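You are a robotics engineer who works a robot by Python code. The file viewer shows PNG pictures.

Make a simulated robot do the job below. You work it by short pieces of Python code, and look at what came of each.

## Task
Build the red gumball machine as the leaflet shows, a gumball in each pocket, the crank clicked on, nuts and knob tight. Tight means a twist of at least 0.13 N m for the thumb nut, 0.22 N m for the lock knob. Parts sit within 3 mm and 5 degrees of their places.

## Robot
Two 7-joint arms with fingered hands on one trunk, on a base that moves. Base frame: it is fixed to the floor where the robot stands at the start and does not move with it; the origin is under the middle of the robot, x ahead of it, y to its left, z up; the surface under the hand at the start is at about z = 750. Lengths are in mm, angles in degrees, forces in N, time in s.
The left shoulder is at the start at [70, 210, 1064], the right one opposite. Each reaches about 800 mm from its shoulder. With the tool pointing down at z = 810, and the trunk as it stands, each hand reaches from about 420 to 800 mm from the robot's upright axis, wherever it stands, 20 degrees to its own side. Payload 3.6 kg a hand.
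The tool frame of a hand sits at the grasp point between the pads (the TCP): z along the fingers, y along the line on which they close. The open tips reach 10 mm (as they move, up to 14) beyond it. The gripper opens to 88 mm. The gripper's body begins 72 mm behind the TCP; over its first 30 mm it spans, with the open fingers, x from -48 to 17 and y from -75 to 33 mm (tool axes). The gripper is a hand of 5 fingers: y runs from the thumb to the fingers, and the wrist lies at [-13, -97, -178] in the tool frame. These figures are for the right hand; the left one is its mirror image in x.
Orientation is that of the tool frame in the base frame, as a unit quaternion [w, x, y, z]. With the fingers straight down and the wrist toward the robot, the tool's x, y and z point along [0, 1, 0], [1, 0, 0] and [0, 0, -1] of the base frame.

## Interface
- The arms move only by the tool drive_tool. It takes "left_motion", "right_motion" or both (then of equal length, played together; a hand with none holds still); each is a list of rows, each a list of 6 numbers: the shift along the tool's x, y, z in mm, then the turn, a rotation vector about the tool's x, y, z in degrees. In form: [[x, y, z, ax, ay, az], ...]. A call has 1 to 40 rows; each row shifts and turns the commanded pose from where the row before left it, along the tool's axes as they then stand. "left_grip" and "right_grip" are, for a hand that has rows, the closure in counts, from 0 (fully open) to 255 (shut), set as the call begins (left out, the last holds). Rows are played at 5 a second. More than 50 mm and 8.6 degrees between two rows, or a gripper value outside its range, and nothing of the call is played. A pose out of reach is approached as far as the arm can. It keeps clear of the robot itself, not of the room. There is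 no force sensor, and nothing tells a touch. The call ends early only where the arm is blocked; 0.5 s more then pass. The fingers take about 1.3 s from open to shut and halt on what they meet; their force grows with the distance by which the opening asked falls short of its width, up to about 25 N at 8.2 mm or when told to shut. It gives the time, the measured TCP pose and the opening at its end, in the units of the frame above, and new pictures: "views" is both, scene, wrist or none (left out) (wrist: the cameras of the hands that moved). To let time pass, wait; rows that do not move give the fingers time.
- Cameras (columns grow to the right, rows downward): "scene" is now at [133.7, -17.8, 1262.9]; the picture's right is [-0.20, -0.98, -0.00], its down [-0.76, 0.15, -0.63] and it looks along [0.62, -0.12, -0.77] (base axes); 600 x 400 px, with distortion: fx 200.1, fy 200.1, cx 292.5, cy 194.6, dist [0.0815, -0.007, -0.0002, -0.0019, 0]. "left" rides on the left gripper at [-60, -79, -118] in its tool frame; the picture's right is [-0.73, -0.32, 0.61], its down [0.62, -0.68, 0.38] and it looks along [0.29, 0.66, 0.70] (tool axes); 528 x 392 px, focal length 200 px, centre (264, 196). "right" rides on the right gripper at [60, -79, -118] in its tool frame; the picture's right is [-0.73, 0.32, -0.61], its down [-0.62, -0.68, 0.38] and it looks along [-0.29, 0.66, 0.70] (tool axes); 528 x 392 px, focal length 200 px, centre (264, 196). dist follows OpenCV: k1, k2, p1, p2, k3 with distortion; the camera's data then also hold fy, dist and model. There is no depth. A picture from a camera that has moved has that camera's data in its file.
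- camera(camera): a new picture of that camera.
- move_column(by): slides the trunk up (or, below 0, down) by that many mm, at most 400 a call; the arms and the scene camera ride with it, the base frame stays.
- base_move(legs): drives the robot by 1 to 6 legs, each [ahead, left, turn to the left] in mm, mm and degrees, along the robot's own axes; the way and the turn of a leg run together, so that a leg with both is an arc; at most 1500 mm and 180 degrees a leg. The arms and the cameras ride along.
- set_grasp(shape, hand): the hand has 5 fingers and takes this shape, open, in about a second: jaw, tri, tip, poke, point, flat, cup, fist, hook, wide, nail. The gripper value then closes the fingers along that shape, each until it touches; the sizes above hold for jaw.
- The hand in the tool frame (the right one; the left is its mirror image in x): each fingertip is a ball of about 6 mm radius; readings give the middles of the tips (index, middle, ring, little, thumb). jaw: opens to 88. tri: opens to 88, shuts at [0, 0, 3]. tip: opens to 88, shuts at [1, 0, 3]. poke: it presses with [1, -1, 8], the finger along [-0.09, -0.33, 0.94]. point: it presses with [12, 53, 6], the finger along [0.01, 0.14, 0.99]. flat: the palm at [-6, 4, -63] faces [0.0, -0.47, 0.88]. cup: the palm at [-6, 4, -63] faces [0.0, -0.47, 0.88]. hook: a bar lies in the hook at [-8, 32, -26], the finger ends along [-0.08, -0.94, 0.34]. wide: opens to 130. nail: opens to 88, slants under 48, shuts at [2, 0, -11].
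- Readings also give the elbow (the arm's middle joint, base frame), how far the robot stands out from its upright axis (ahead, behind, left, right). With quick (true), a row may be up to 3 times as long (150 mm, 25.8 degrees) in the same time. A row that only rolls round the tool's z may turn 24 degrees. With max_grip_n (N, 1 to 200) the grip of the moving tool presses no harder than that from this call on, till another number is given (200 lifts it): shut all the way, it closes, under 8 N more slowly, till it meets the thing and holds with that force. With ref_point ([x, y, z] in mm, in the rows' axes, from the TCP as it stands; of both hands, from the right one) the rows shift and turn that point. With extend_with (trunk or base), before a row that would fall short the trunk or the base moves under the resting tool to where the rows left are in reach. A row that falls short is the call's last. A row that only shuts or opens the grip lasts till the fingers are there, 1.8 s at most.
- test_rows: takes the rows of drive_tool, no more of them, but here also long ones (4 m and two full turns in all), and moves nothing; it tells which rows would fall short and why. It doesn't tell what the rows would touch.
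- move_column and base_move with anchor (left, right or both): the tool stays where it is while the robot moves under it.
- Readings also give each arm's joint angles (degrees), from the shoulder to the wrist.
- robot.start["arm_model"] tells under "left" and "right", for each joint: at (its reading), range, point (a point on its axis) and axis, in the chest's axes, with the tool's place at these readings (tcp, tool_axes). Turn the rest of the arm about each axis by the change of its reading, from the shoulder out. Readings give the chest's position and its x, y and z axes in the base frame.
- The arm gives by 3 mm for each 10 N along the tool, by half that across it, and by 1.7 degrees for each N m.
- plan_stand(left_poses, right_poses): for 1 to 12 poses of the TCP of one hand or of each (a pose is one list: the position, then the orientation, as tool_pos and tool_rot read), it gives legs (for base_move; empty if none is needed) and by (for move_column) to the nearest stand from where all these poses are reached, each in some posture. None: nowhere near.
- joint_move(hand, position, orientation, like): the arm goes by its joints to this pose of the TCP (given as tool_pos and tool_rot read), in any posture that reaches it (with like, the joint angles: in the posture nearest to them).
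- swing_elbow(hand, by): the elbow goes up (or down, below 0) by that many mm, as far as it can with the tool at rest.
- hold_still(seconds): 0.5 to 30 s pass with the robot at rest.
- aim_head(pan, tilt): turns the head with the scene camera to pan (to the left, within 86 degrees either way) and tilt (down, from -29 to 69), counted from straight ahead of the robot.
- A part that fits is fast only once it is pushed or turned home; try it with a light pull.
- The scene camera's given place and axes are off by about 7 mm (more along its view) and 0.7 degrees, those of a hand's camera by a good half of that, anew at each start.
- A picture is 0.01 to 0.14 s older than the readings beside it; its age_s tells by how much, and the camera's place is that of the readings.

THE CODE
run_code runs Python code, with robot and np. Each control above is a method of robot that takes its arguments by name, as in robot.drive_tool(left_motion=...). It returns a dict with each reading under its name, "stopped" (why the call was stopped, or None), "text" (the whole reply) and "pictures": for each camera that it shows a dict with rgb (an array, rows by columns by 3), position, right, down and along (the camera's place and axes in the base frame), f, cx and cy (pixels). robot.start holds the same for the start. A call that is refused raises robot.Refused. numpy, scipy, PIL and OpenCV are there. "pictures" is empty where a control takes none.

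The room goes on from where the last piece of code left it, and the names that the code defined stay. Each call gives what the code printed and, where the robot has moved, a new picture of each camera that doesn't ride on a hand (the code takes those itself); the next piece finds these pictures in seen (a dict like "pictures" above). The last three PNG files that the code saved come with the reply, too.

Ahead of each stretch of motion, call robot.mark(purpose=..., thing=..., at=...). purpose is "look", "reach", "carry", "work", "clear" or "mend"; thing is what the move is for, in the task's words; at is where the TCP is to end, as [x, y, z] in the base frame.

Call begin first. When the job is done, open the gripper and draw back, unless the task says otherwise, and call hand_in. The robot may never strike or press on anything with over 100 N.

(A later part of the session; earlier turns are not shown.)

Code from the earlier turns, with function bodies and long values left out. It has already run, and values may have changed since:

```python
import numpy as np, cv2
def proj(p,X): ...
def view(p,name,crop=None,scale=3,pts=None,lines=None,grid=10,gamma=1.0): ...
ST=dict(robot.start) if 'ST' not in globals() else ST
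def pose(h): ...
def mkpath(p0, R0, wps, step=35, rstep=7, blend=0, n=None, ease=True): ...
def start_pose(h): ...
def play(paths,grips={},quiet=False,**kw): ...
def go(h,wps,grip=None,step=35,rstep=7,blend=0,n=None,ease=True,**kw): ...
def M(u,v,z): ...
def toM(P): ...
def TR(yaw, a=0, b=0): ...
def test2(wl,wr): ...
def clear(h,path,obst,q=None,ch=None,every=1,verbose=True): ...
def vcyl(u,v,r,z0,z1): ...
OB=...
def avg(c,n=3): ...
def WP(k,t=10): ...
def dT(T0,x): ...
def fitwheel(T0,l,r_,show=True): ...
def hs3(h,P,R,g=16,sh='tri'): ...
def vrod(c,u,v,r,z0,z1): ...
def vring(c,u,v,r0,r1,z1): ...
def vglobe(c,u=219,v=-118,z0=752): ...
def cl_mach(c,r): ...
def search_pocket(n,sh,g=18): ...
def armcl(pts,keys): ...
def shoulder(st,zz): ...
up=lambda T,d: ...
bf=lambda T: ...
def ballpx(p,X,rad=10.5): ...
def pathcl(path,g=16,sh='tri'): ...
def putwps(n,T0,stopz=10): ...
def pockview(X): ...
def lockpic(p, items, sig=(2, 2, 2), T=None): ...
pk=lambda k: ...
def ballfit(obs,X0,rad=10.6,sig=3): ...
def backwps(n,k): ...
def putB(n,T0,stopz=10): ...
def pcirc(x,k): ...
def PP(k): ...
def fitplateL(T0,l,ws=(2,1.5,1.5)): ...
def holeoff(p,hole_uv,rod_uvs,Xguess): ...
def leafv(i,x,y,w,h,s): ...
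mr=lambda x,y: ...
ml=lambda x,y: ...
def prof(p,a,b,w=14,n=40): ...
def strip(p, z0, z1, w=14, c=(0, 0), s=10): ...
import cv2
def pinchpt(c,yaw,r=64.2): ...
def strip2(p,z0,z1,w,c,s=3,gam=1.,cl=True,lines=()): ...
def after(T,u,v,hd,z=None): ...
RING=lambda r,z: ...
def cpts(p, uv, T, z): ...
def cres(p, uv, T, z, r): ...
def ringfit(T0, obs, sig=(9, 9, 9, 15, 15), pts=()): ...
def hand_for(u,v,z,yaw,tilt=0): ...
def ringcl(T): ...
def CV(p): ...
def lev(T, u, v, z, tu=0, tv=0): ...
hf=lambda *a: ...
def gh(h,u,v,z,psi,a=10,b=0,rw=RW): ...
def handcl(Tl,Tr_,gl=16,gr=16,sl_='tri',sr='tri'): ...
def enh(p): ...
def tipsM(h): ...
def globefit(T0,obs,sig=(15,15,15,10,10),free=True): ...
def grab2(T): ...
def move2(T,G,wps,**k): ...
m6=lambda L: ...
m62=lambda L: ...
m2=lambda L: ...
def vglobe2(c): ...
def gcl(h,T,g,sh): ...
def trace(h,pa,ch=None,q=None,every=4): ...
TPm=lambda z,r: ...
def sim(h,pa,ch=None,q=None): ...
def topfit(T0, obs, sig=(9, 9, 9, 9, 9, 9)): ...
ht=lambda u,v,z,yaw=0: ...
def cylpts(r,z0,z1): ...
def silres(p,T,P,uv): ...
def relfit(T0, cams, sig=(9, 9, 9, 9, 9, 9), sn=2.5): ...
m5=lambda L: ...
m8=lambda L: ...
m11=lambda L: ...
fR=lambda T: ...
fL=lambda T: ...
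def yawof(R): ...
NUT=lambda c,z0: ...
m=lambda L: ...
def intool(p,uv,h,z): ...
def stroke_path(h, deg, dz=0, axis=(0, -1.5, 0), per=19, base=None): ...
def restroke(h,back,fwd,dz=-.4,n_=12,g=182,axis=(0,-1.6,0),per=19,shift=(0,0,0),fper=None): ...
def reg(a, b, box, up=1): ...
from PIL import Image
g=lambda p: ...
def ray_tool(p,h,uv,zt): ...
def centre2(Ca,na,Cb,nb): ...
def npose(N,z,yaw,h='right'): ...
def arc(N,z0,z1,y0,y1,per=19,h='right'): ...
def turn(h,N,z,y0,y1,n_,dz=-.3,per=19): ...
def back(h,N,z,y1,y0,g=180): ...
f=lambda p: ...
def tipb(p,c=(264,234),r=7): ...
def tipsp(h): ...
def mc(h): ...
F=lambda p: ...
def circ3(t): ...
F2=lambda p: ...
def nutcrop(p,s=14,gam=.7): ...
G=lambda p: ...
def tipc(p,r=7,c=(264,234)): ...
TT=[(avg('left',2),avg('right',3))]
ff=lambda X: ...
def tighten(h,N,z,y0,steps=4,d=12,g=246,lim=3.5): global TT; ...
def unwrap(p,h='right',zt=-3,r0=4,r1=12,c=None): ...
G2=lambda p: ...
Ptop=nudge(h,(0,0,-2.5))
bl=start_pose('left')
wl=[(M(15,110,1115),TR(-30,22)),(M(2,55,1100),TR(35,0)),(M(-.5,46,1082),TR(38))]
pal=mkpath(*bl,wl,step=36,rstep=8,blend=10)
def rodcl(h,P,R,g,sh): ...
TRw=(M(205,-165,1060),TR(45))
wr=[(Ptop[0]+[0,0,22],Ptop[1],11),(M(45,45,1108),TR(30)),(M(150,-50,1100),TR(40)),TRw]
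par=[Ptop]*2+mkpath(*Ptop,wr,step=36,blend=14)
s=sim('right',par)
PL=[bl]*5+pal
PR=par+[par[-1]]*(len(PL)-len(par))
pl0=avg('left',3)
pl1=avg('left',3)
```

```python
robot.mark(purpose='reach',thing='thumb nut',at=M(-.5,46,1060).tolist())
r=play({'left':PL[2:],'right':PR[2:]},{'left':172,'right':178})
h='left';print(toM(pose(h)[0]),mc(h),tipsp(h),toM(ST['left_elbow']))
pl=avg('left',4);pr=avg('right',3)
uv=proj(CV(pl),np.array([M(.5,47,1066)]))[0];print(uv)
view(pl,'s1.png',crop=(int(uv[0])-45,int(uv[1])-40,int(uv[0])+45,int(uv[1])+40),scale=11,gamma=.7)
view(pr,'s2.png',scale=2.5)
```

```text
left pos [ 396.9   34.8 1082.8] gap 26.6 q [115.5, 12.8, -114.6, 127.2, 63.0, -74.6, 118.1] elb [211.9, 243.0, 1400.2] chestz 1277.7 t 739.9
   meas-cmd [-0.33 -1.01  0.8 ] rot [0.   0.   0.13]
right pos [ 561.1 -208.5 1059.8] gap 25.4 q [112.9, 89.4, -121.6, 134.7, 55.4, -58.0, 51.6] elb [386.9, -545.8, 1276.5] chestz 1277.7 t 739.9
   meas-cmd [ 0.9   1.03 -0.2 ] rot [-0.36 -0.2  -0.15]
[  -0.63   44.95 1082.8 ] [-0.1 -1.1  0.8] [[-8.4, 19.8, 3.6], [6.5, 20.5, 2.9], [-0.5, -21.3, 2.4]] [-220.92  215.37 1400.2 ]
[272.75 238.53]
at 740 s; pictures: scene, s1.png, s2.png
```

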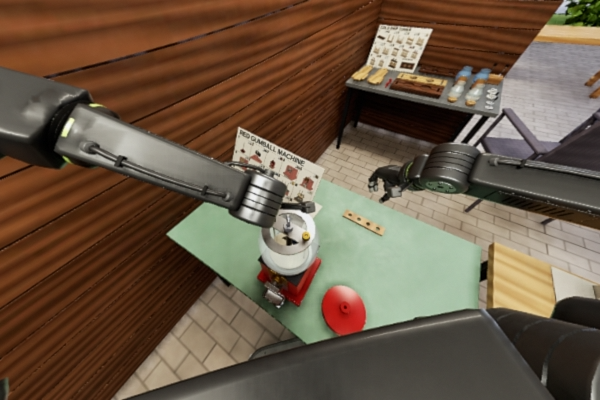

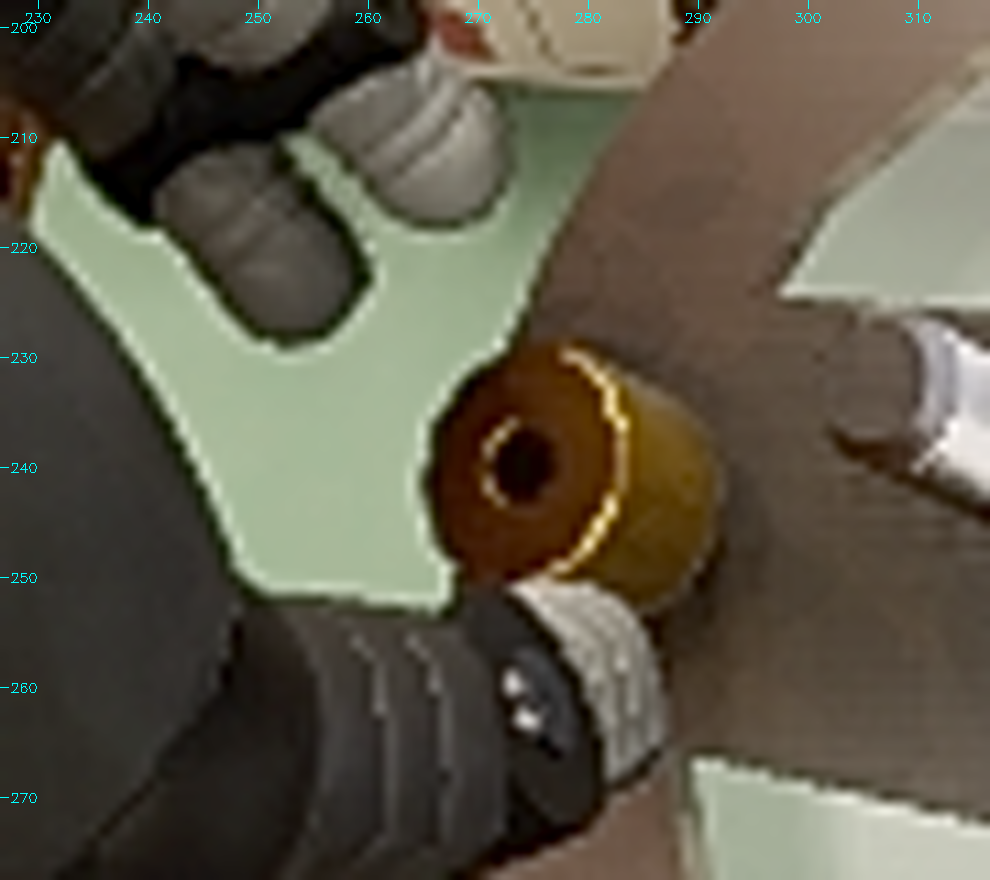

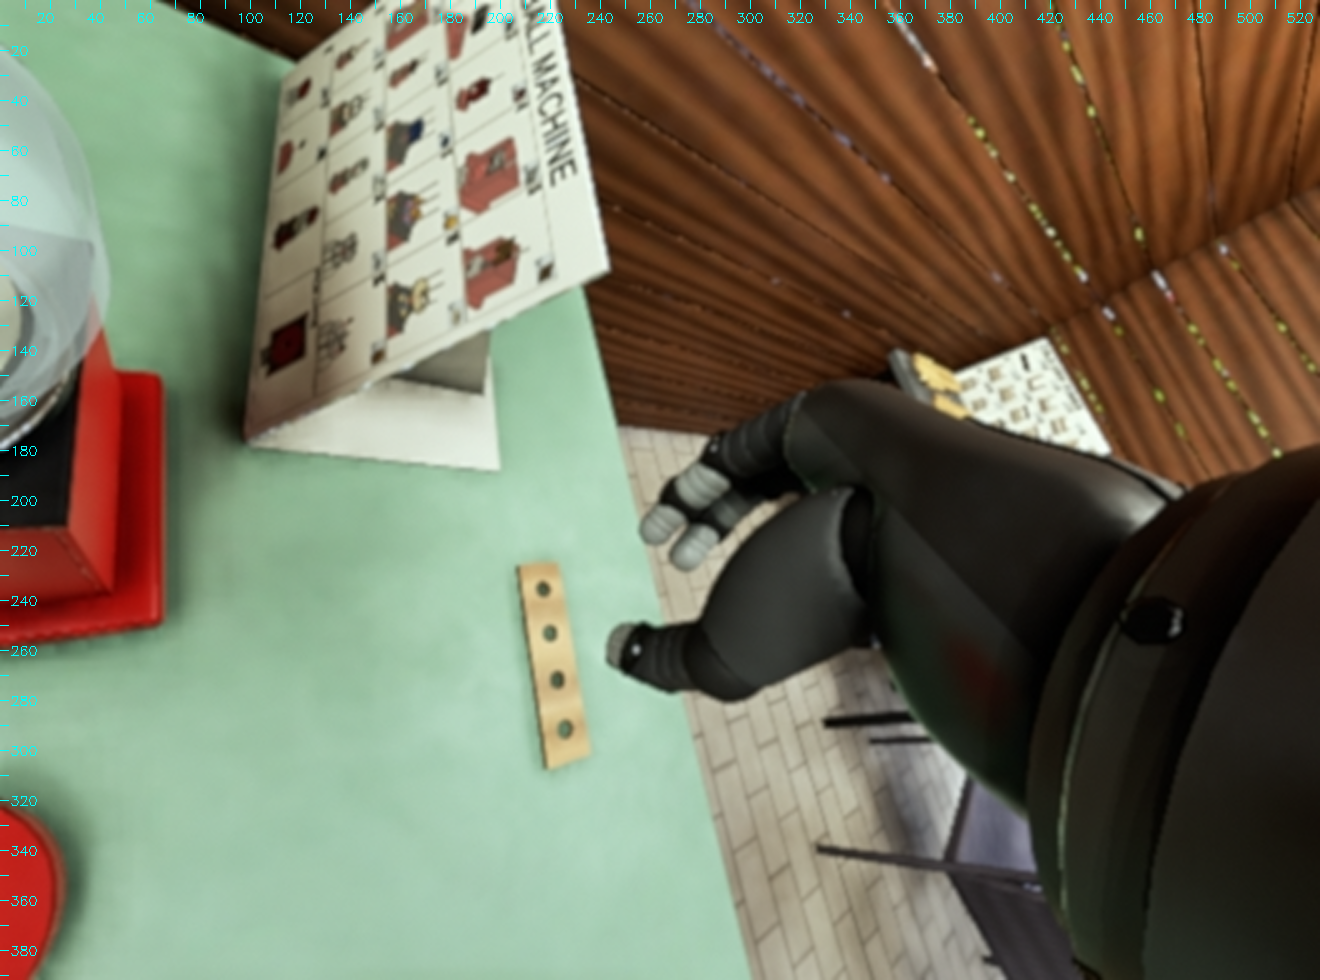

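```python
tgtL=intool(pl,(264.5,233.9),'left',-3);ni=intool(pl,(274.2,239.6),'left',pose('left')[0][2]-1066);print(tgtL,ni)
Cc=start_pose(h);AX=np.array([0.,0.,0]);N=(Cc[0]+Cc[1]@np.array([ni[0]-tgtL[0],ni[1]-tgtL[1],0]))[:2];print(toM([N[0],N[1],0]))
z=1061.5
robot.mark(purpose='reach',thing='thumb nut',at=npose(N,z,38,h)[0].tolist())
r=go(h,[npose(N,1074,38,h)+(8,),npose(N,z,38,h)+(7,)]);pl=avg('left',4);print(toM(pose(h)[0]),mc(h))
view(pl,'s1.png',crop=(224,194,304,274),scale=11,gamma=.7)
```

```text
[-3.13 -1.81 -3.  ] [ 0.78  1.03 16.23]
[-0.67 50.83  0.  ]
left pos [ 397.6   39.5 1062.5] gap 26.6 q [116.0, 11.1, -119.6, 126.9, 60.1, -70.9, 121.4] elb [216.0, 236.0, 1400.0] chestz 1277.9 t 741.3
   meas-cmd [-0.35 -1.09  1.  ] rot [0.   0.   0.13]
[  -1.11   50.63 1062.51] [-0.4 -0.2  1. ]
at 741 s; pictures: scene, s1.png
```

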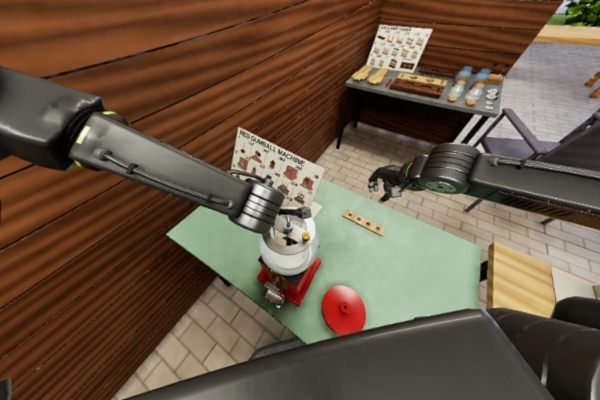

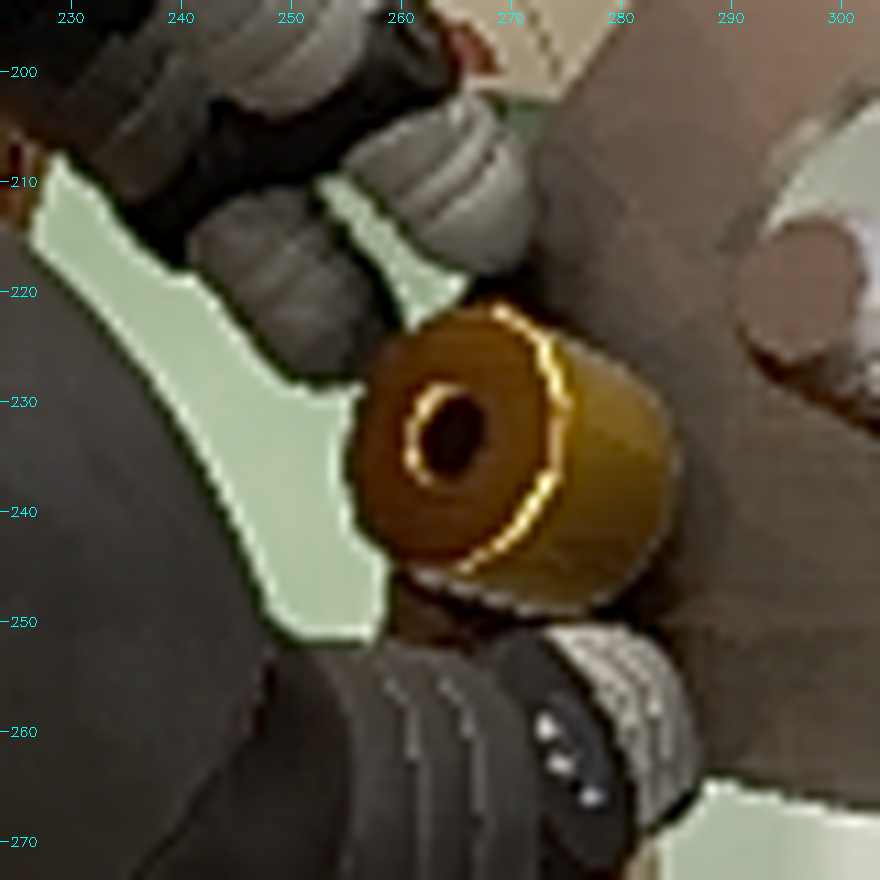

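```python
robot.mark(purpose='work',thing='thumb nut',at=npose(N,z,-95,h)[0].tolist())
play({h:[npose(N,z,38,h)]*3},{h:255},max_grip_n=10,quiet=True);print(tipsp(h),circ3(tipsp(h)),mc(h))
pl2=avg('left',4);view(pl2,'s1.png',crop=(224,194,304,274),scale=11,gamma=.7)
```

```text
[[-8.2, 10.9, 3.3], [8.1, 5.4, 3.5], [-0.4, -15.2, 1.8]] (array([-3.4, -1.9]), 13.6) [-0.2 -0.9  0.5]
at 743 s; pictures: scene, s1.png
```

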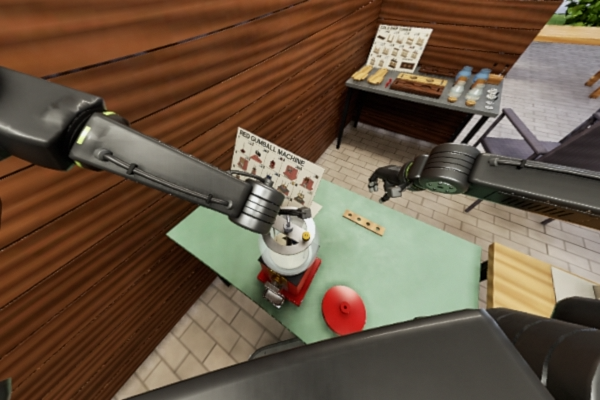

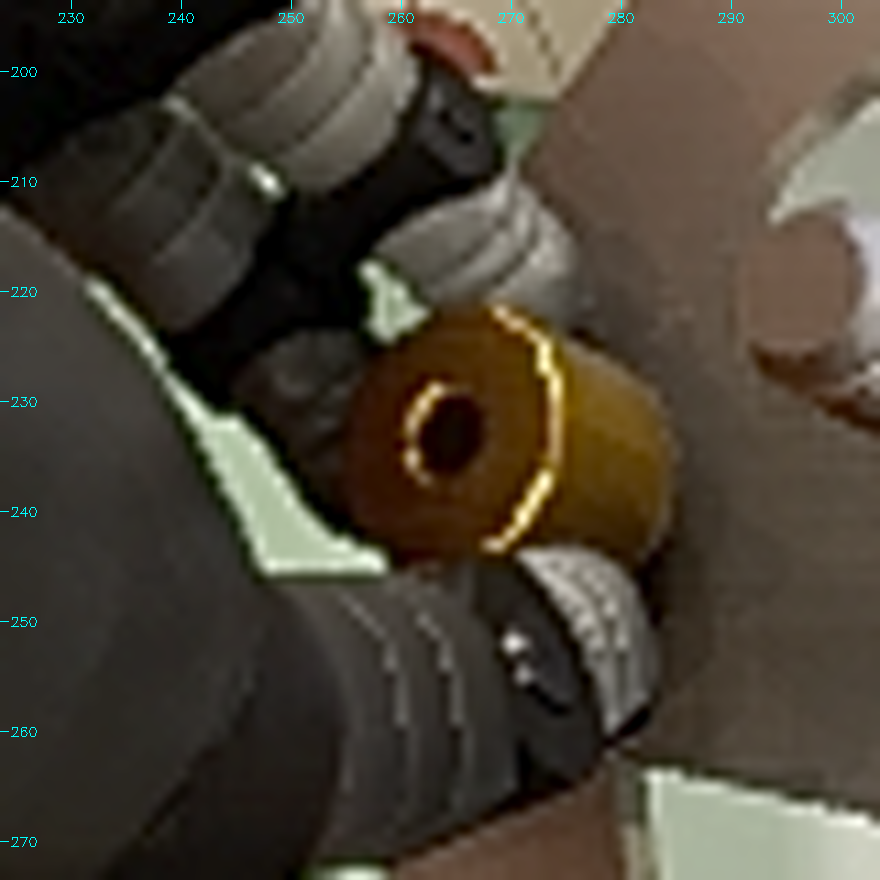

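```python
Cc=start_pose(h);N=(Cc[0]+Cc[1]@np.array([-3.5,-1.6,0]))[:2];print(toM([N[0],N[1],0]))
AX=np.array([0.,-.3,0])
play({h:[Cc,npose(N,z,38,h)]},{h:195},quiet=True)
SL=[]
def backL(N,z,y1,y0,g=182):
    b_=start_pose('left');r=play({'left':[b_]*2},{'left':g},quiet=True);pa_=avg('left',3)
    r=play({'left':arc(N,z,z,y1,y0,22,'left')},quiet=True);SL.append((pa_,avg('left',3)));return r
r=turn(h,N,z,38,-92,10,dz=-1.2);print(circ3(tipsp(h)));z-=1.2
pe=avg('left',3)
r=backL(N,z,-92,38)
FL=lambda p,s=9:cv2.resize((255*(p['rgb'][205:265,232:292]/255.)**.65).astype(np.uint8),None,fx=s,fy=s,interpolation=cv2.INTER_CUBIC)
Image.fromarray(np.hstack([FL(pe),FL(SL[-1][0]),FL(SL[-1][1])])).save('s1.png')
```

```text
[ 0.22 47.09  0.  ]
tips [[-7.8, 9.8], [7.2, 11.3], [-0.1, -13.1]] -> [[-7.1, 6.4], [7.0, 6.8], [-1.1, -8.6]] meas-cmd [0.2 0.8 0.8] yaw -92.1 None
(array([0.1, 0.6]), 9.3)
at 752 s; pictures: scene, s1.png
```

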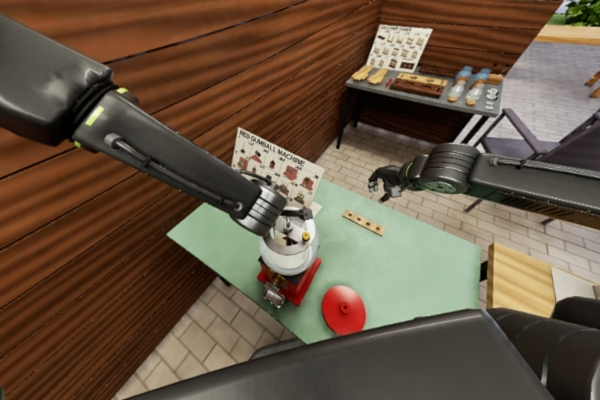

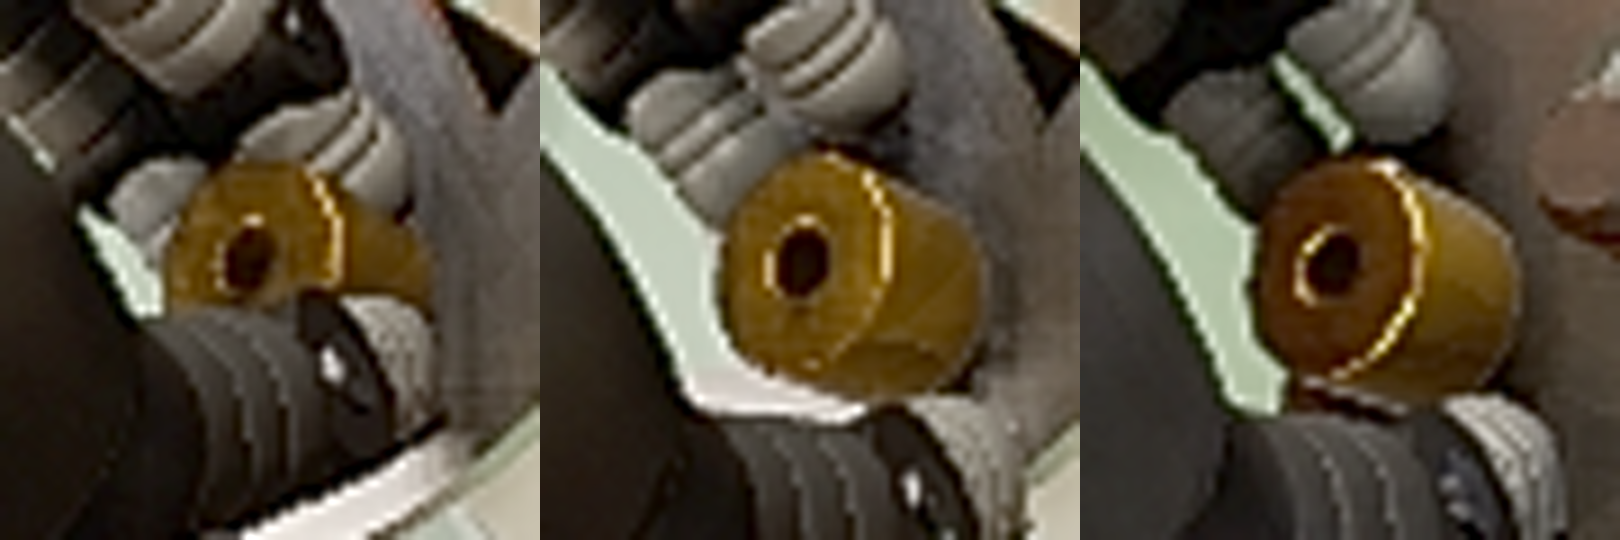

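```python
FB=lambda p,s=8:cv2.resize((255*(p['rgb'][180:290,215:320]/255.)**.55).astype(np.uint8),None,fx=s,fy=s,interpolation=cv2.INTER_CUBIC)
Image.fromarray(np.hstack([FB(pl2),FB(pe)])).save('s1.png')
print(pe['st']['left_fingertips'],pe['st']['left_finger_gap'],toM(pe['st']['left_tool_pos']))
print(pl2['st']['left_fingertips'],pl2['st']['left_finger_gap'])
view(pe,'s2.png',scale=3,gamma=.7)
for p,uv in ((SL[-1][0],(260.6,233.6)),(SL[-1][1],(259.3,234.0))): print(intool(p,uv,'left',-4.9))
```

```text
[[-7.1, 6.4, 2.8], [7.0, 6.8, 2.8], [20.5, -4.2, -54.9], [31.1, -5.2, -59.5], [-1.1, -8.6, 1.4]] 6.5 [   0.4    47.58 1061.1 ]
[[-8.2, 10.9, 3.3], [8.1, 5.4, 3.5], [20.9, -5.5, -48.3], [29.8, -6.8, -54.0], [-0.4, -15.2, 1.8]] 10.7
[-1.22 -0.75 -4.9 ]
[-0.07 -0.29 -4.9 ]
at 752 s; pictures: s1.png, s2.png
```

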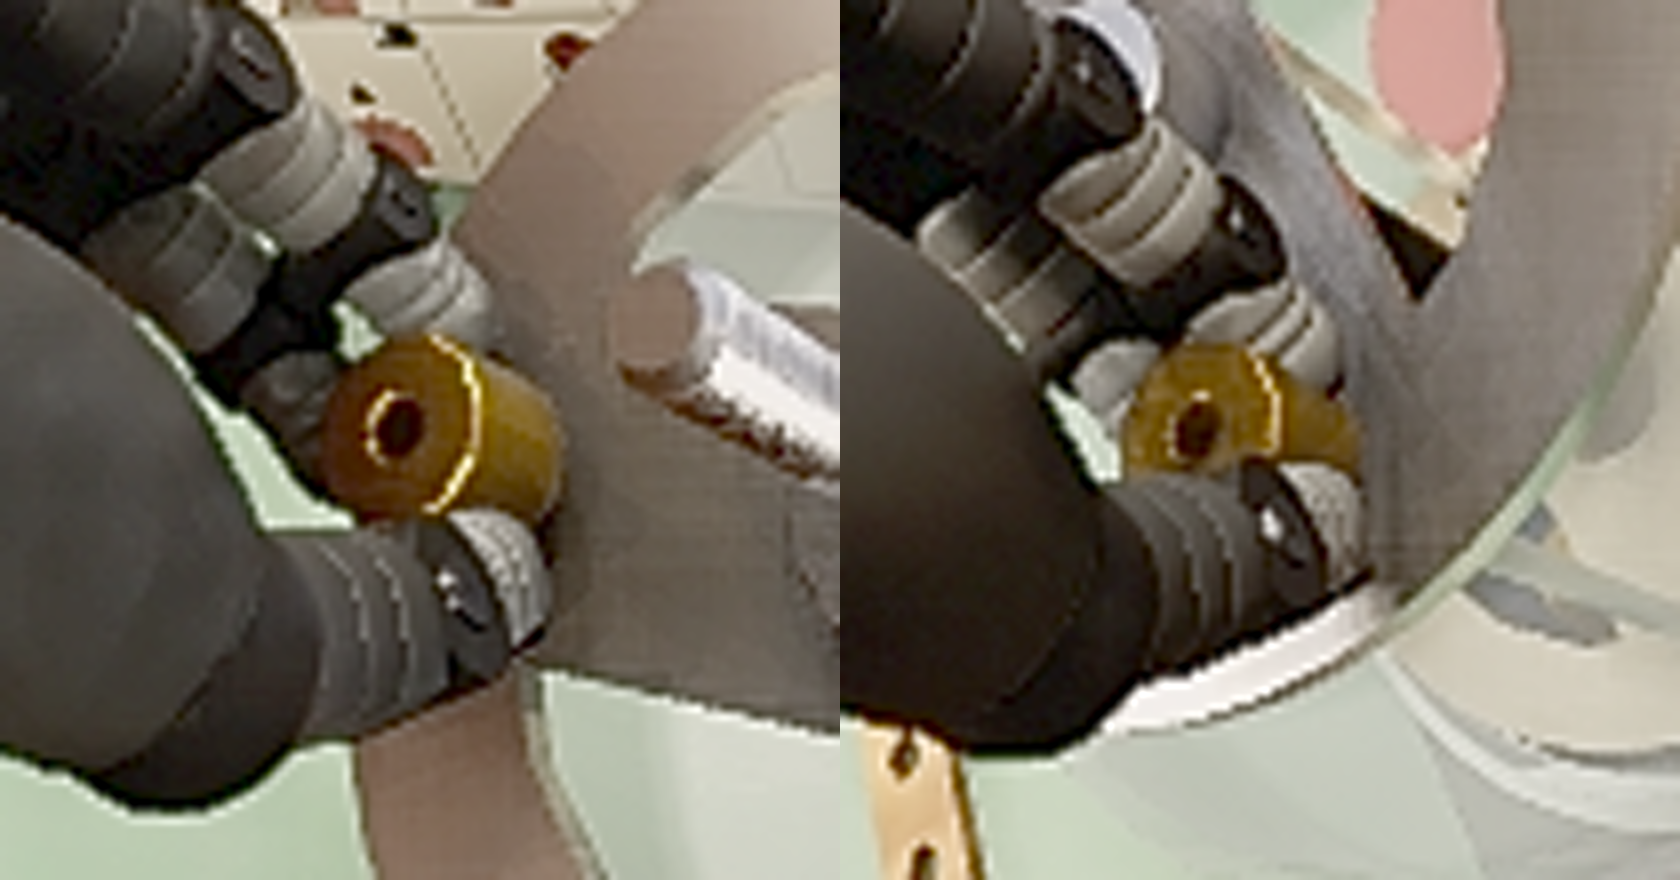

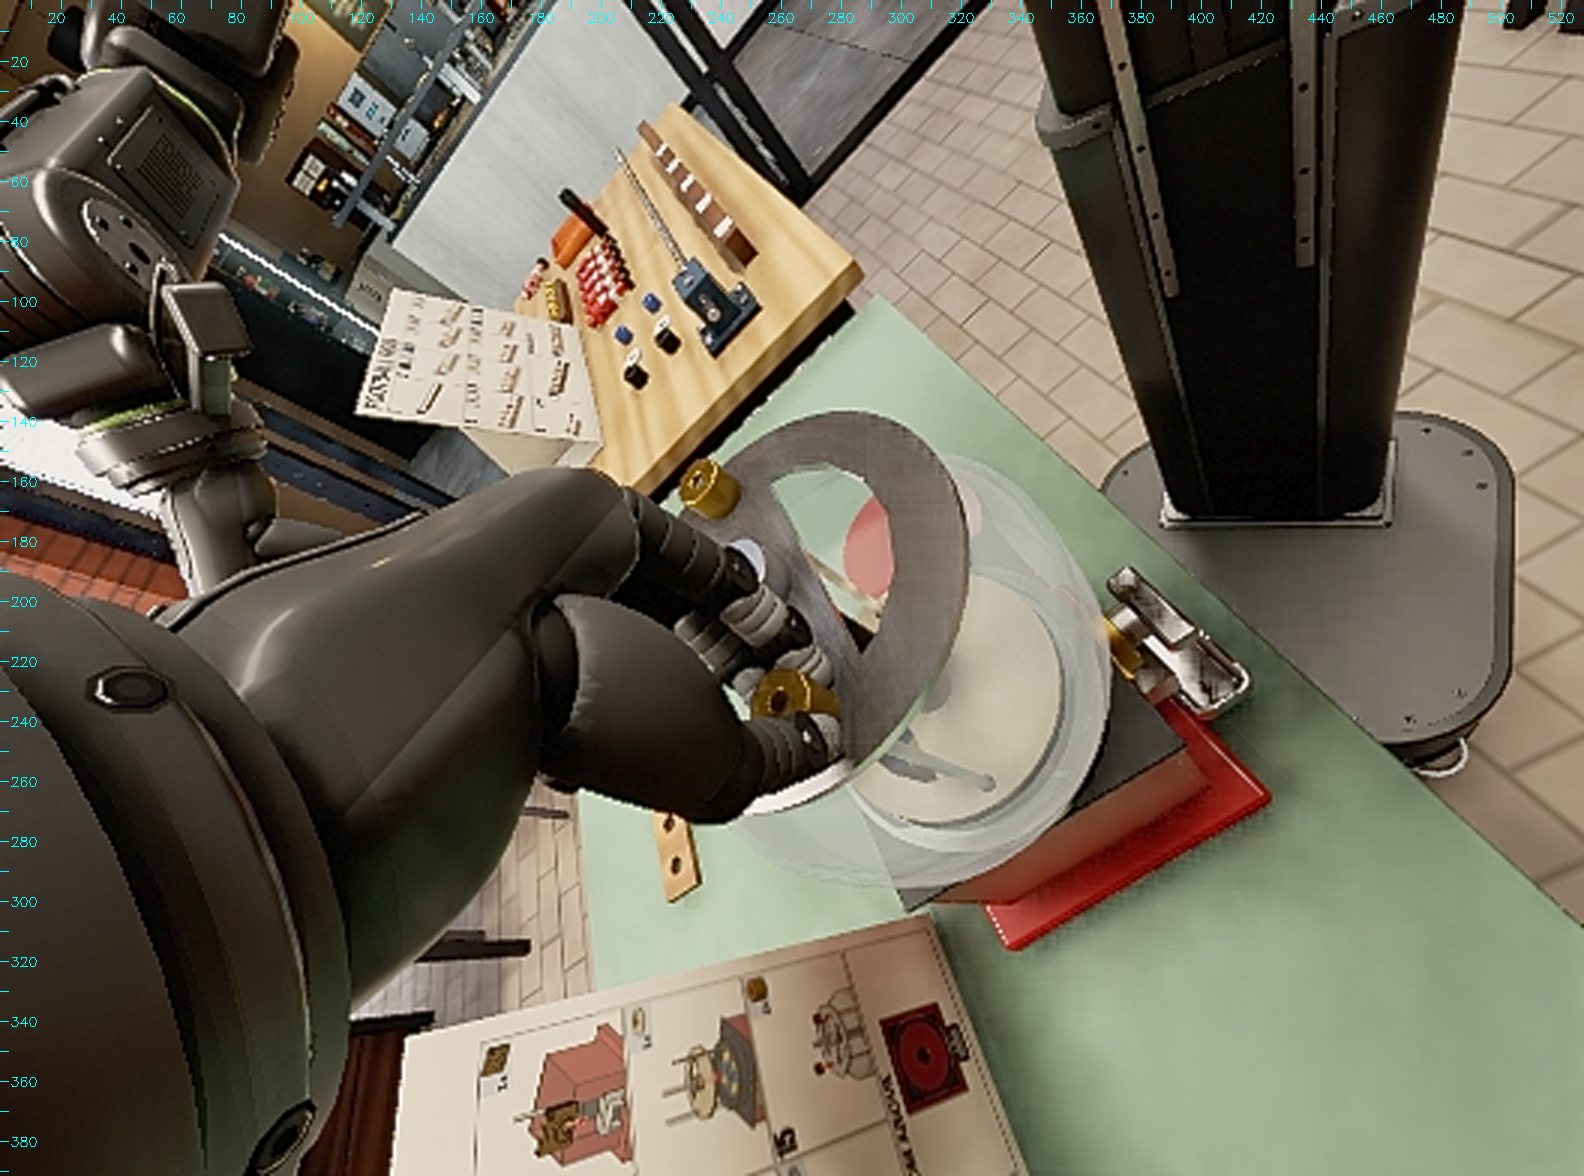

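```python
robot.mark(purpose='work',thing='thumb nut',at=npose(N,z,-92,h)[0].tolist())
y=tighten(h,N,z,38,steps=3,d=14,g=246)
r=play({h:arc(N,z,z-.3,y,-92,19,h)},quiet=True);z-=.3;print(tipsp(h),circ3(tipsp(h)),mc(h));TT.append(avg(h,3))
r=backL(N,z,-92,38)
Image.fromarray(np.vstack([np.hstack([FL(p,8) for p in TT[:4]]),np.hstack([FL(p,8) for p in (TT[4],SL[-1][0],SL[-2][1],SL[-1][1])])])).save('s1.png')
```

```text
[[-7.6, 6.8, 3.2], [7.8, 5.1, 3.2], [0.4, -7.9, 1.4]] (array([-0.4,  1.2]), 9.1) [-0.7 -1.  -1.1]
[[-7.6, 6.8, 3.2], [7.3, 6.9, 2.3], [-0.4, -9.4, 2.8]] (array([-0.1,  0.4]), 9.8) [-0.2 -1.9 -0.4] 24.0 None
[[-7.6, 6.8, 3.2], [7.0, 6.7, 2.9], [-0.4, -9.4, 2.8]] (array([-0.3,  0.3]), 9.7) [-0.2 -1.9 -0.2] 10.3 None
[[-7.1, 7.8, 4.4], [7.4, 7.2, 4.3], [-0.5, -10.7, 3.2]] (array([-0.2, -0.2]), 10.6) [ 0.6 -0.9  1.3] -3.9 None
[[-8.6, 9.3, 4.0], [7.4, 6.7, 2.6], [0.4, -12.2, 2.6]] (array([-2. , -0.6]), 11.9) [-0.5 -1.3  1.7]
at 764 s; pictures: scene, s1.png
```

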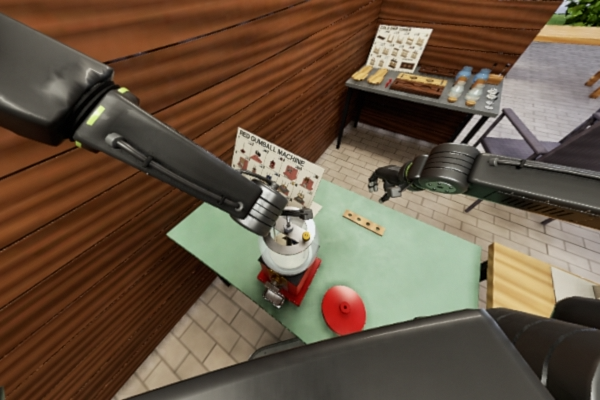

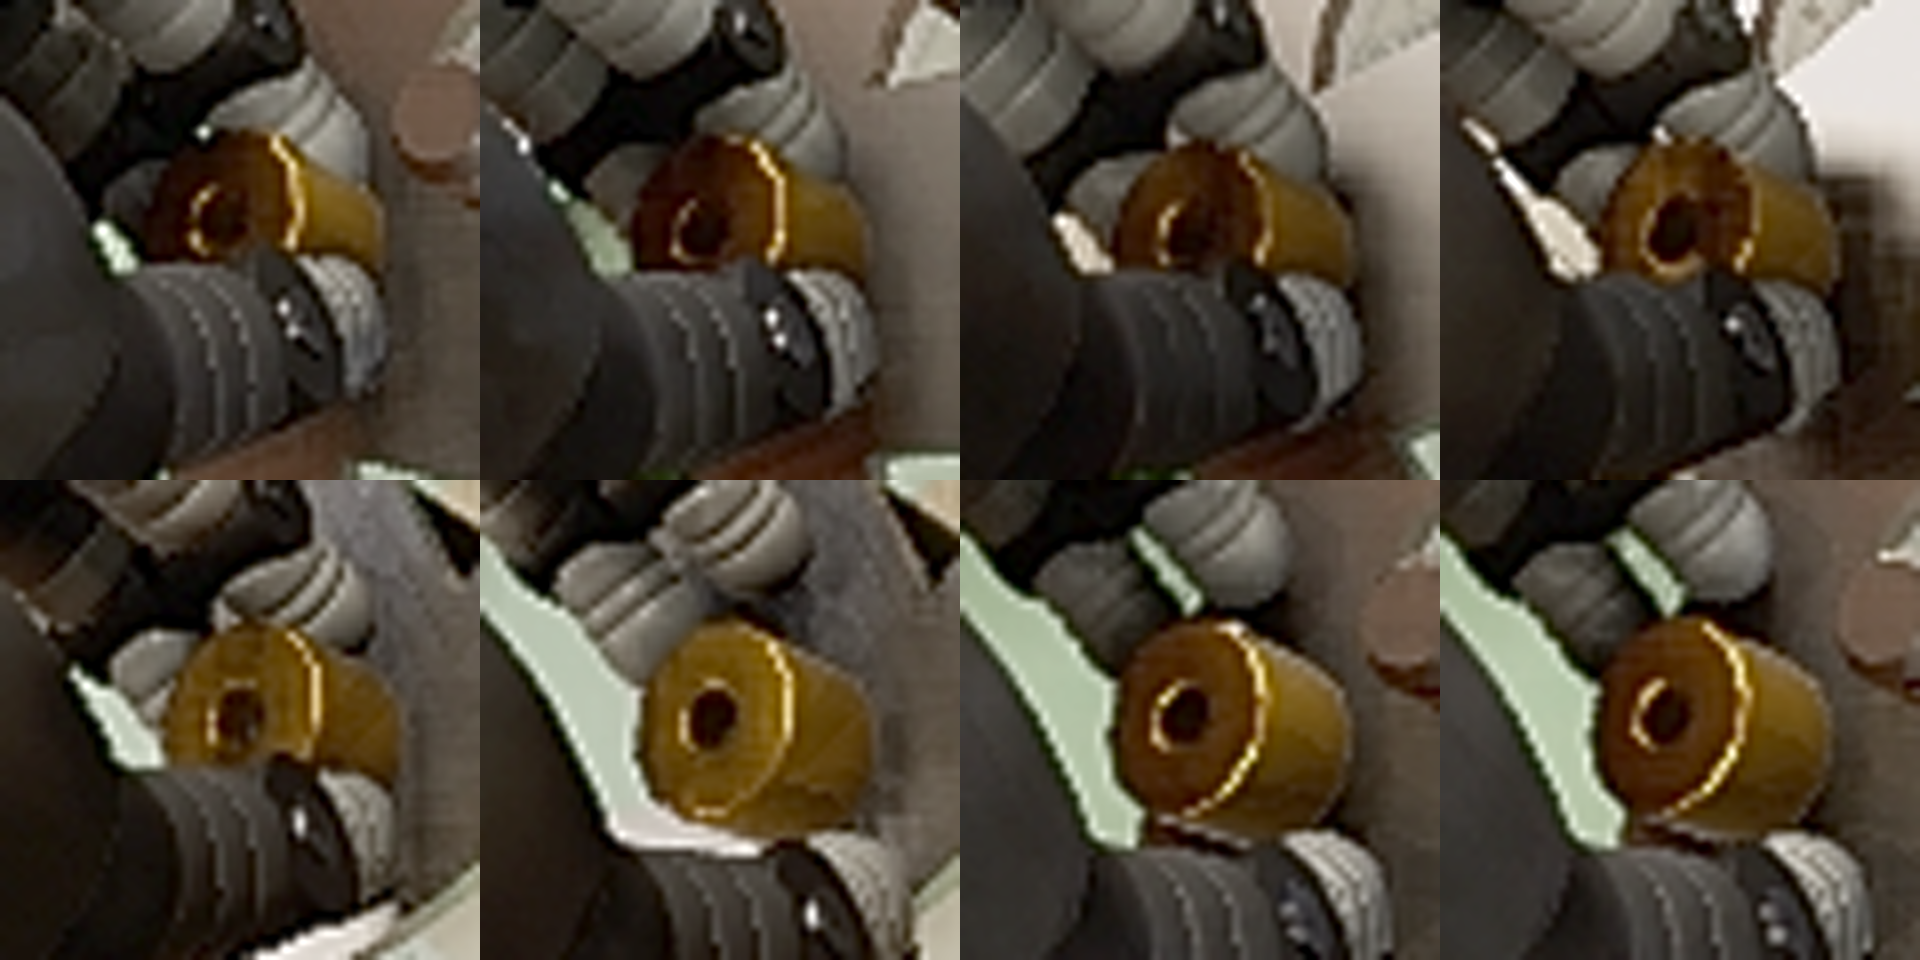

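```python
z=1063.3
robot.mark(purpose='work',thing='thumb nut',at=npose(N,z,-92,h)[0].tolist())
play({h:[npose(N,z,38,h)]},quiet=True);p_o=avg('left',3)
y=tighten(h,N,z,38,steps=3,d=14,g=246)
r=play({h:arc(N,z,z-.3,y,-92,19,h)},quiet=True);z-=.3;print(tipsp(h),circ3(tipsp(h)),mc(h));TT.append(avg(h,3))
r=backL(N,z,-92,38)
Image.fromarray(np.vstack([np.hstack([FL(p,8) for p in TT[:4]]),np.hstack([FL(p,8) for p in (TT[4],SL[-1][0],p_o,SL[-1][1])])])).save('s1.png')
```

```text
[[-6.8, 8.6, 2.8], [7.6, 10.8, 3.1], [-0.5, -12.3, 2.2]] (array([ 1.9, -0.2]), 12.4) [ 0.5 -1.3 -1.5]
[[-6.8, 8.6, 2.8], [7.6, 10.8, 3.1], [-0.5, -12.3, 2.2]] (array([ 1.9, -0.2]), 12.4) [ 0.3 -1.3 -1.4] 24.0 None
[[-8.3, 7.4, 2.6], [6.6, 11.1, 3.1], [-0.5, -12.3, 2.2]] (array([ 1.5, -0.1]), 12.3) [ 0.5 -1.6 -0.7] 10.0 None
[[-7.5, 9.3, 2.6], [12.1, 7.5, 2.3], [-0.3, -11.4, 2.1]] (array([1.6, 0.9]), 12.4) [-0.8 -2.2  0.3] -4.1 None
[[-8.3, 7.9, 2.7], [8.4, 10.1, 1.2], [0.9, -11.8, 1.7]] (array([1.2, 0.3]), 12.1) [-0.2 -0.7 -0.6]
at 776 s; pictures: scene, s1.png
```

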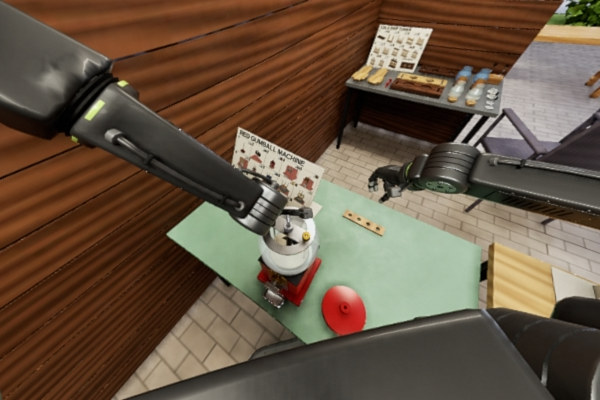

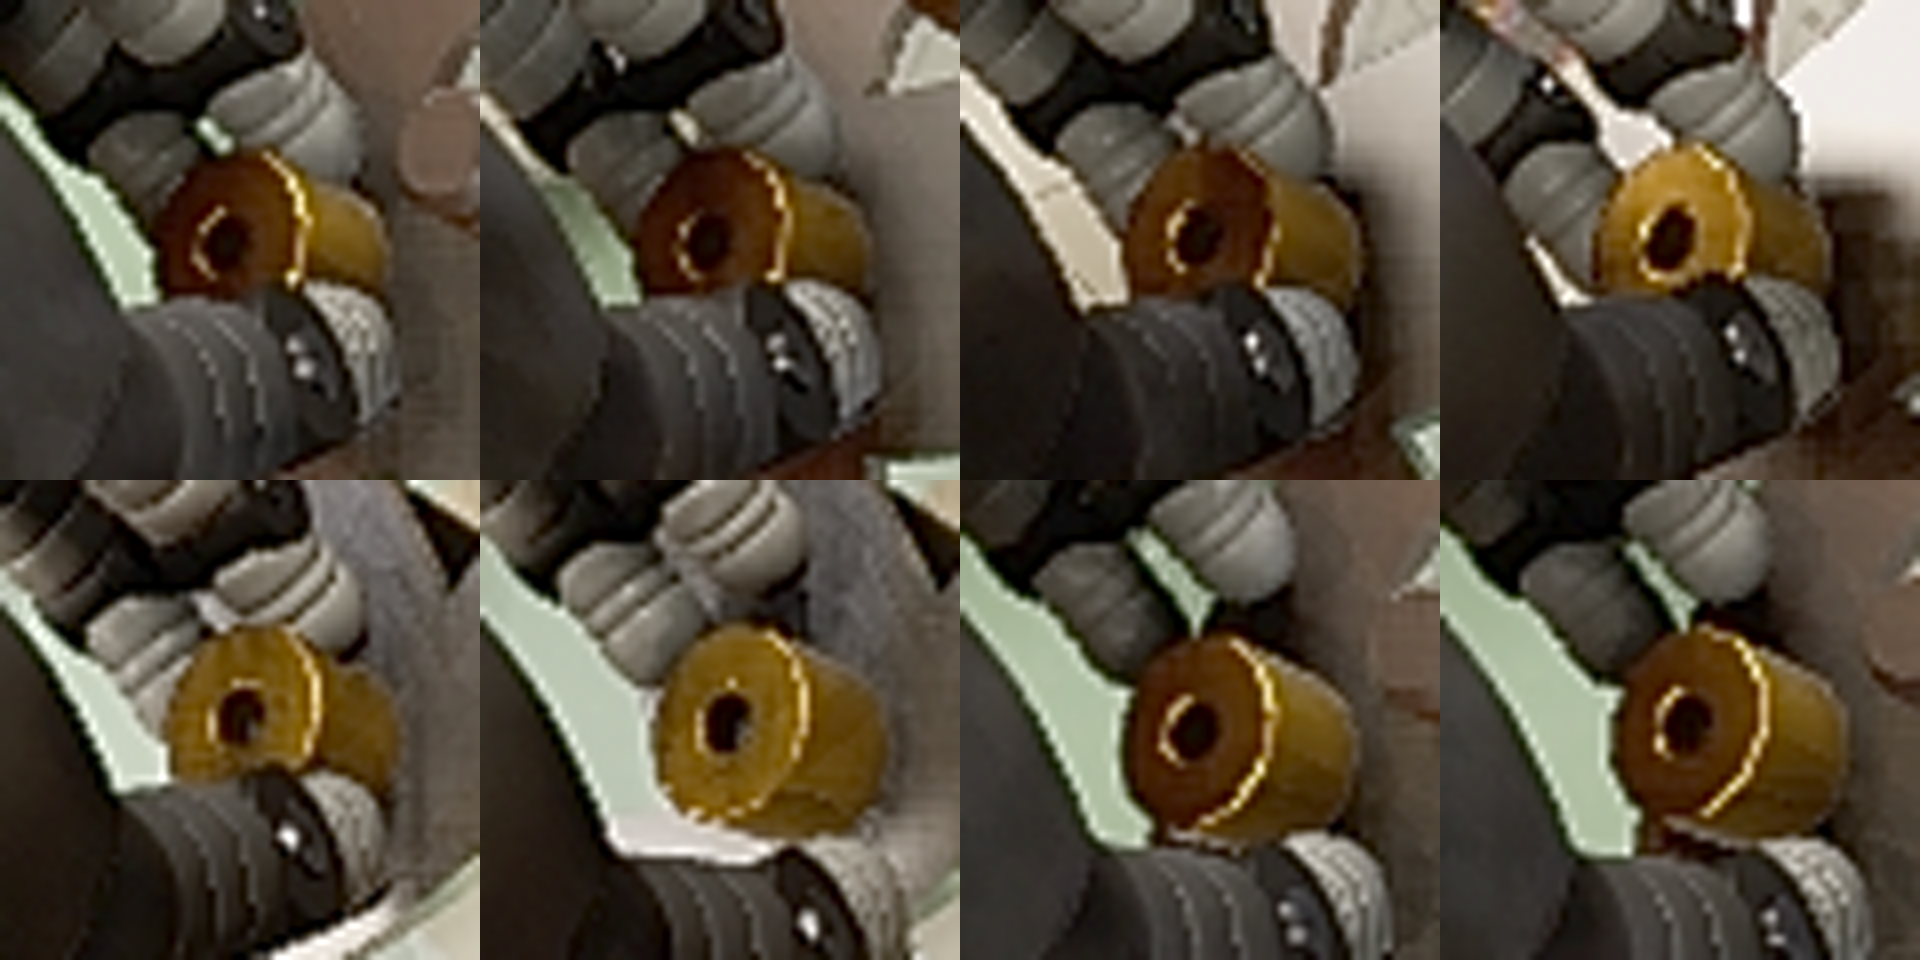

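```python
def strokeL(N,z,y0=38,y1=-92,n_=14,dz=-.28):
    h='left';play({h:[npose(N,z,y0,h)]*2},{h:246},max_grip_n=n_,quiet=True);t0=tipsp(h)
    r=play({h:arc(N,z,z+dz,y0,y1,19,h)},quiet=True);t1=tipsp(h)
    print([x[:2] for x in t0],circ3(t0),'->',[x[:2] for x in t1],circ3(t1),mc(h),r['stopped']);return r,t1
robot.mark(purpose='work',thing='thumb nut',at=npose(N,z-1.4,-92,h)[0].tolist())
for k in range(5):
    r,t1=strokeL(N,z);z-=.28
    if r['stopped']: break
    backL(N,z,-92,38)
    if t1[2][0]<-2.6 or circ3(t1)[1]<11: break
FS=lambda p,s=8:cv2.resize((255*(p['rgb'][215:255,243:283]/255.)**.65).astype(np.uint8),None,fx=s,fy=s,interpolation=cv2.INTER_CUBIC)
Image.fromarray(np.vstack([np.hstack([FS(x[0]) for x in SL[-6:]]),np.hstack([FS(x[1]) for x in SL[-6:]])])).save('s1.png')
```

```text
[[-7.3, 10.6], [8.0, 10.4], [0.0, -13.1]] (array([ 0.2, -0.1]), 13.0) -> [[-7.0, 8.5], [8.1, 9.0], [0.0, -13.1]] (array([ 0.9, -0.9]), 12.2) [-1.  -0.5  0.7] None
[[-8.1, 8.7], [6.8, 11.2], [-0.1, -13.3]] (array([ 1.1, -0.4]), 12.9) -> [[-7.0, 9.3], [7.2, 9.1], [-0.9, -12.9]] (array([-0. , -0.7]), 12.2) [-0.6 -1.8  0.8] None
[[-7.5, 10.6], [6.8, 11.0], [-0.6, -13.6]] (array([-0. , -0.4]), 13.3) -> [[-7.0, 10.6], [8.2, 9.1], [-0.6, -13.6]] (array([-0.4, -0.6]), 13.0) [-0.2  0.  -0.2] None
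[[-7.5, 10.2], [7.6, 11.8], [-0.8, -12.7]] (array([1.2, 0.3]), 13.2) -> [[-6.6, 7.7], [7.5, 10.2], [-1.6, -12.0]] (array([ 2.1, -0.6]), 12.0) [-1.3 -1.1  0.8] None
[[-7.3, 9.5], [8.1, 10.8], [-0.9, -13.7]] (array([ 1.3, -0.6]), 13.3) -> [[-7.4, 9.0], [7.8, 10.1], [-2.1, -12.7]] (array([ 0.9, -0.5]), 12.6) [-0.8 -1.6  0.5] None
at 812 s; pictures: scene, s1.png
```

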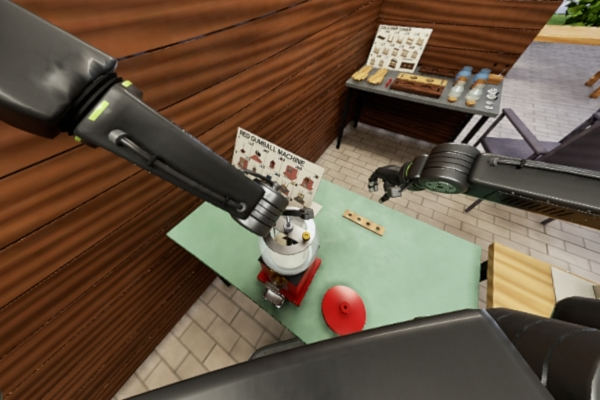

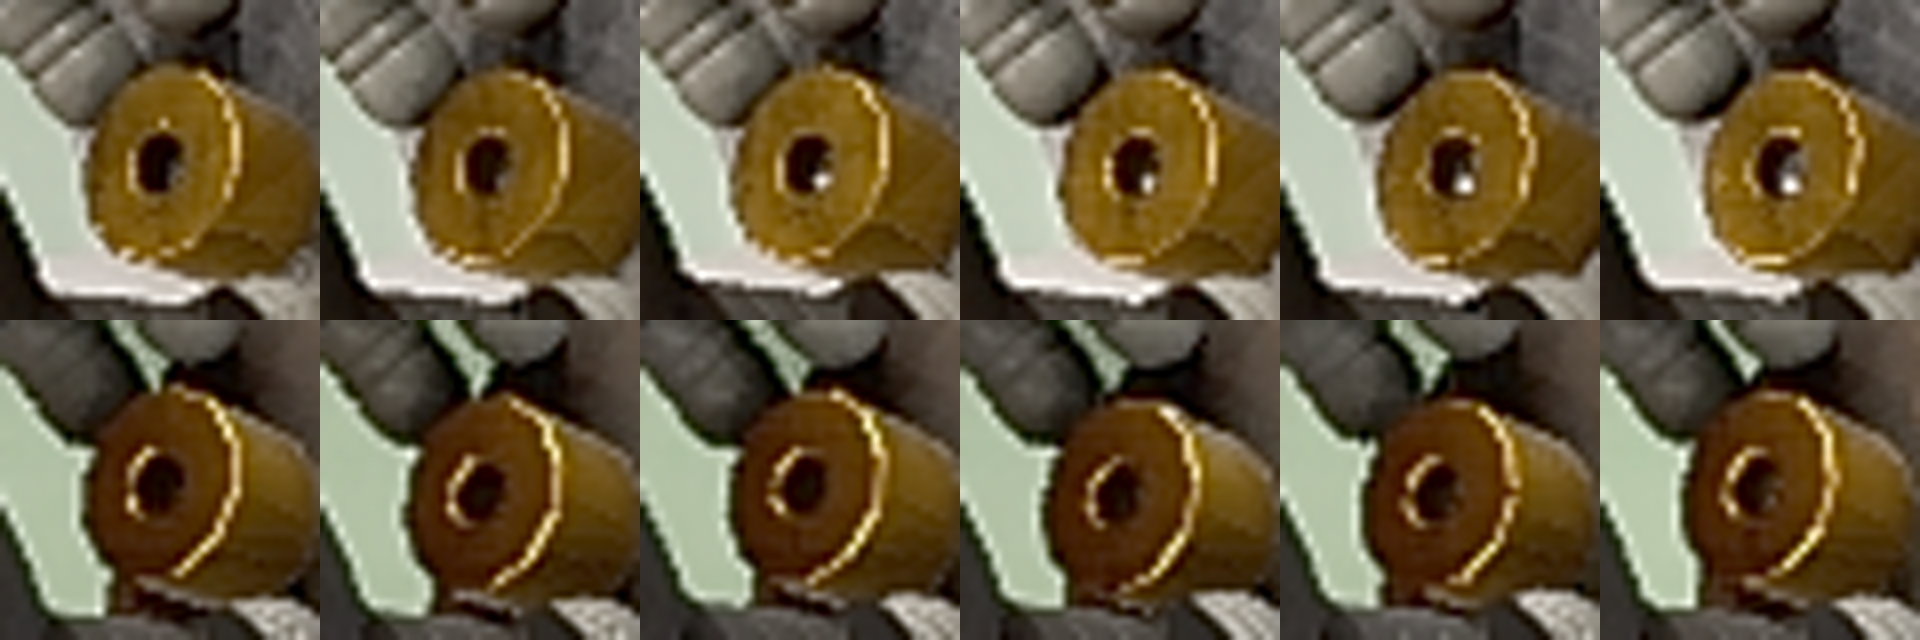

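```python
robot.mark(purpose='work',thing='thumb nut',at=npose(N,z-1.4,-92,h)[0].tolist())
for k in range(5):
    r,t1=strokeL(N,z);z-=.28
    if r['stopped']: break
    backL(N,z,-92,38)
    if t1[2][0]<-2.8 or circ3(t1)[1]<11: break
Image.fromarray(np.vstack([np.hstack([FS(x[0]) for x in SL[-6:]]),np.hstack([FS(x[1]) for x in SL[-6:]])])).save('s1.png')
print(len(SL),z)
```

```text
[[-6.9, 9.4], [8.1, 11.7], [-0.6, -12.8]] (array([ 2.2, -0. ]), 13.1) -> [[-7.2, 8.2], [8.0, 10.2], [-1.9, -12.7]] (array([ 1.7, -0.7]), 12.6) [-1.5 -1.1  0.9] None
[[-8.6, 8.1], [6.7, 12.7], [-1.5, -13.0]] (array([ 2.2, -0. ]), 13.5) -> [[-6.7, 8.0], [7.1, 10.8], [-2.5, -11.7]] (array([ 2.2, -0.4]), 12.2) [-1.5 -2.3  0.4] None
[[-6.6, 9.4], [7.7, 12.0], [0.2, -12.5]] (array([2.5, 0.2]), 12.9) -> [[-7.0, 8.3], [6.8, 9.6], [-1.9, -12.2]] (array([ 0.8, -0.6]), 11.9) [-0.8 -1.9  1.1] None
[[-8.4, 9.7], [7.2, 12.2], [-0.8, -12.5]] (array([1.1, 0.5]), 13.2) -> [[-6.9, 8.5], [7.9, 11.1], [-2.8, -10.7]] (array([2.2, 0.4]), 12.2) [-1.9  0.6  1.3] None
[[-7.2, 9.1], [7.7, 11.0], [-0.1, -13.7]] (array([ 1.6, -0.7]), 13.2) -> [[-6.3, 5.3], [7.7, 6.7], [-10.7, 0.2]] (array([ 1.9, -6.2]), 14.2) [-1.3 -4.1  1.6] None
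13 1060.2000000000003
at 851 s; pictures: scene, s1.png
```

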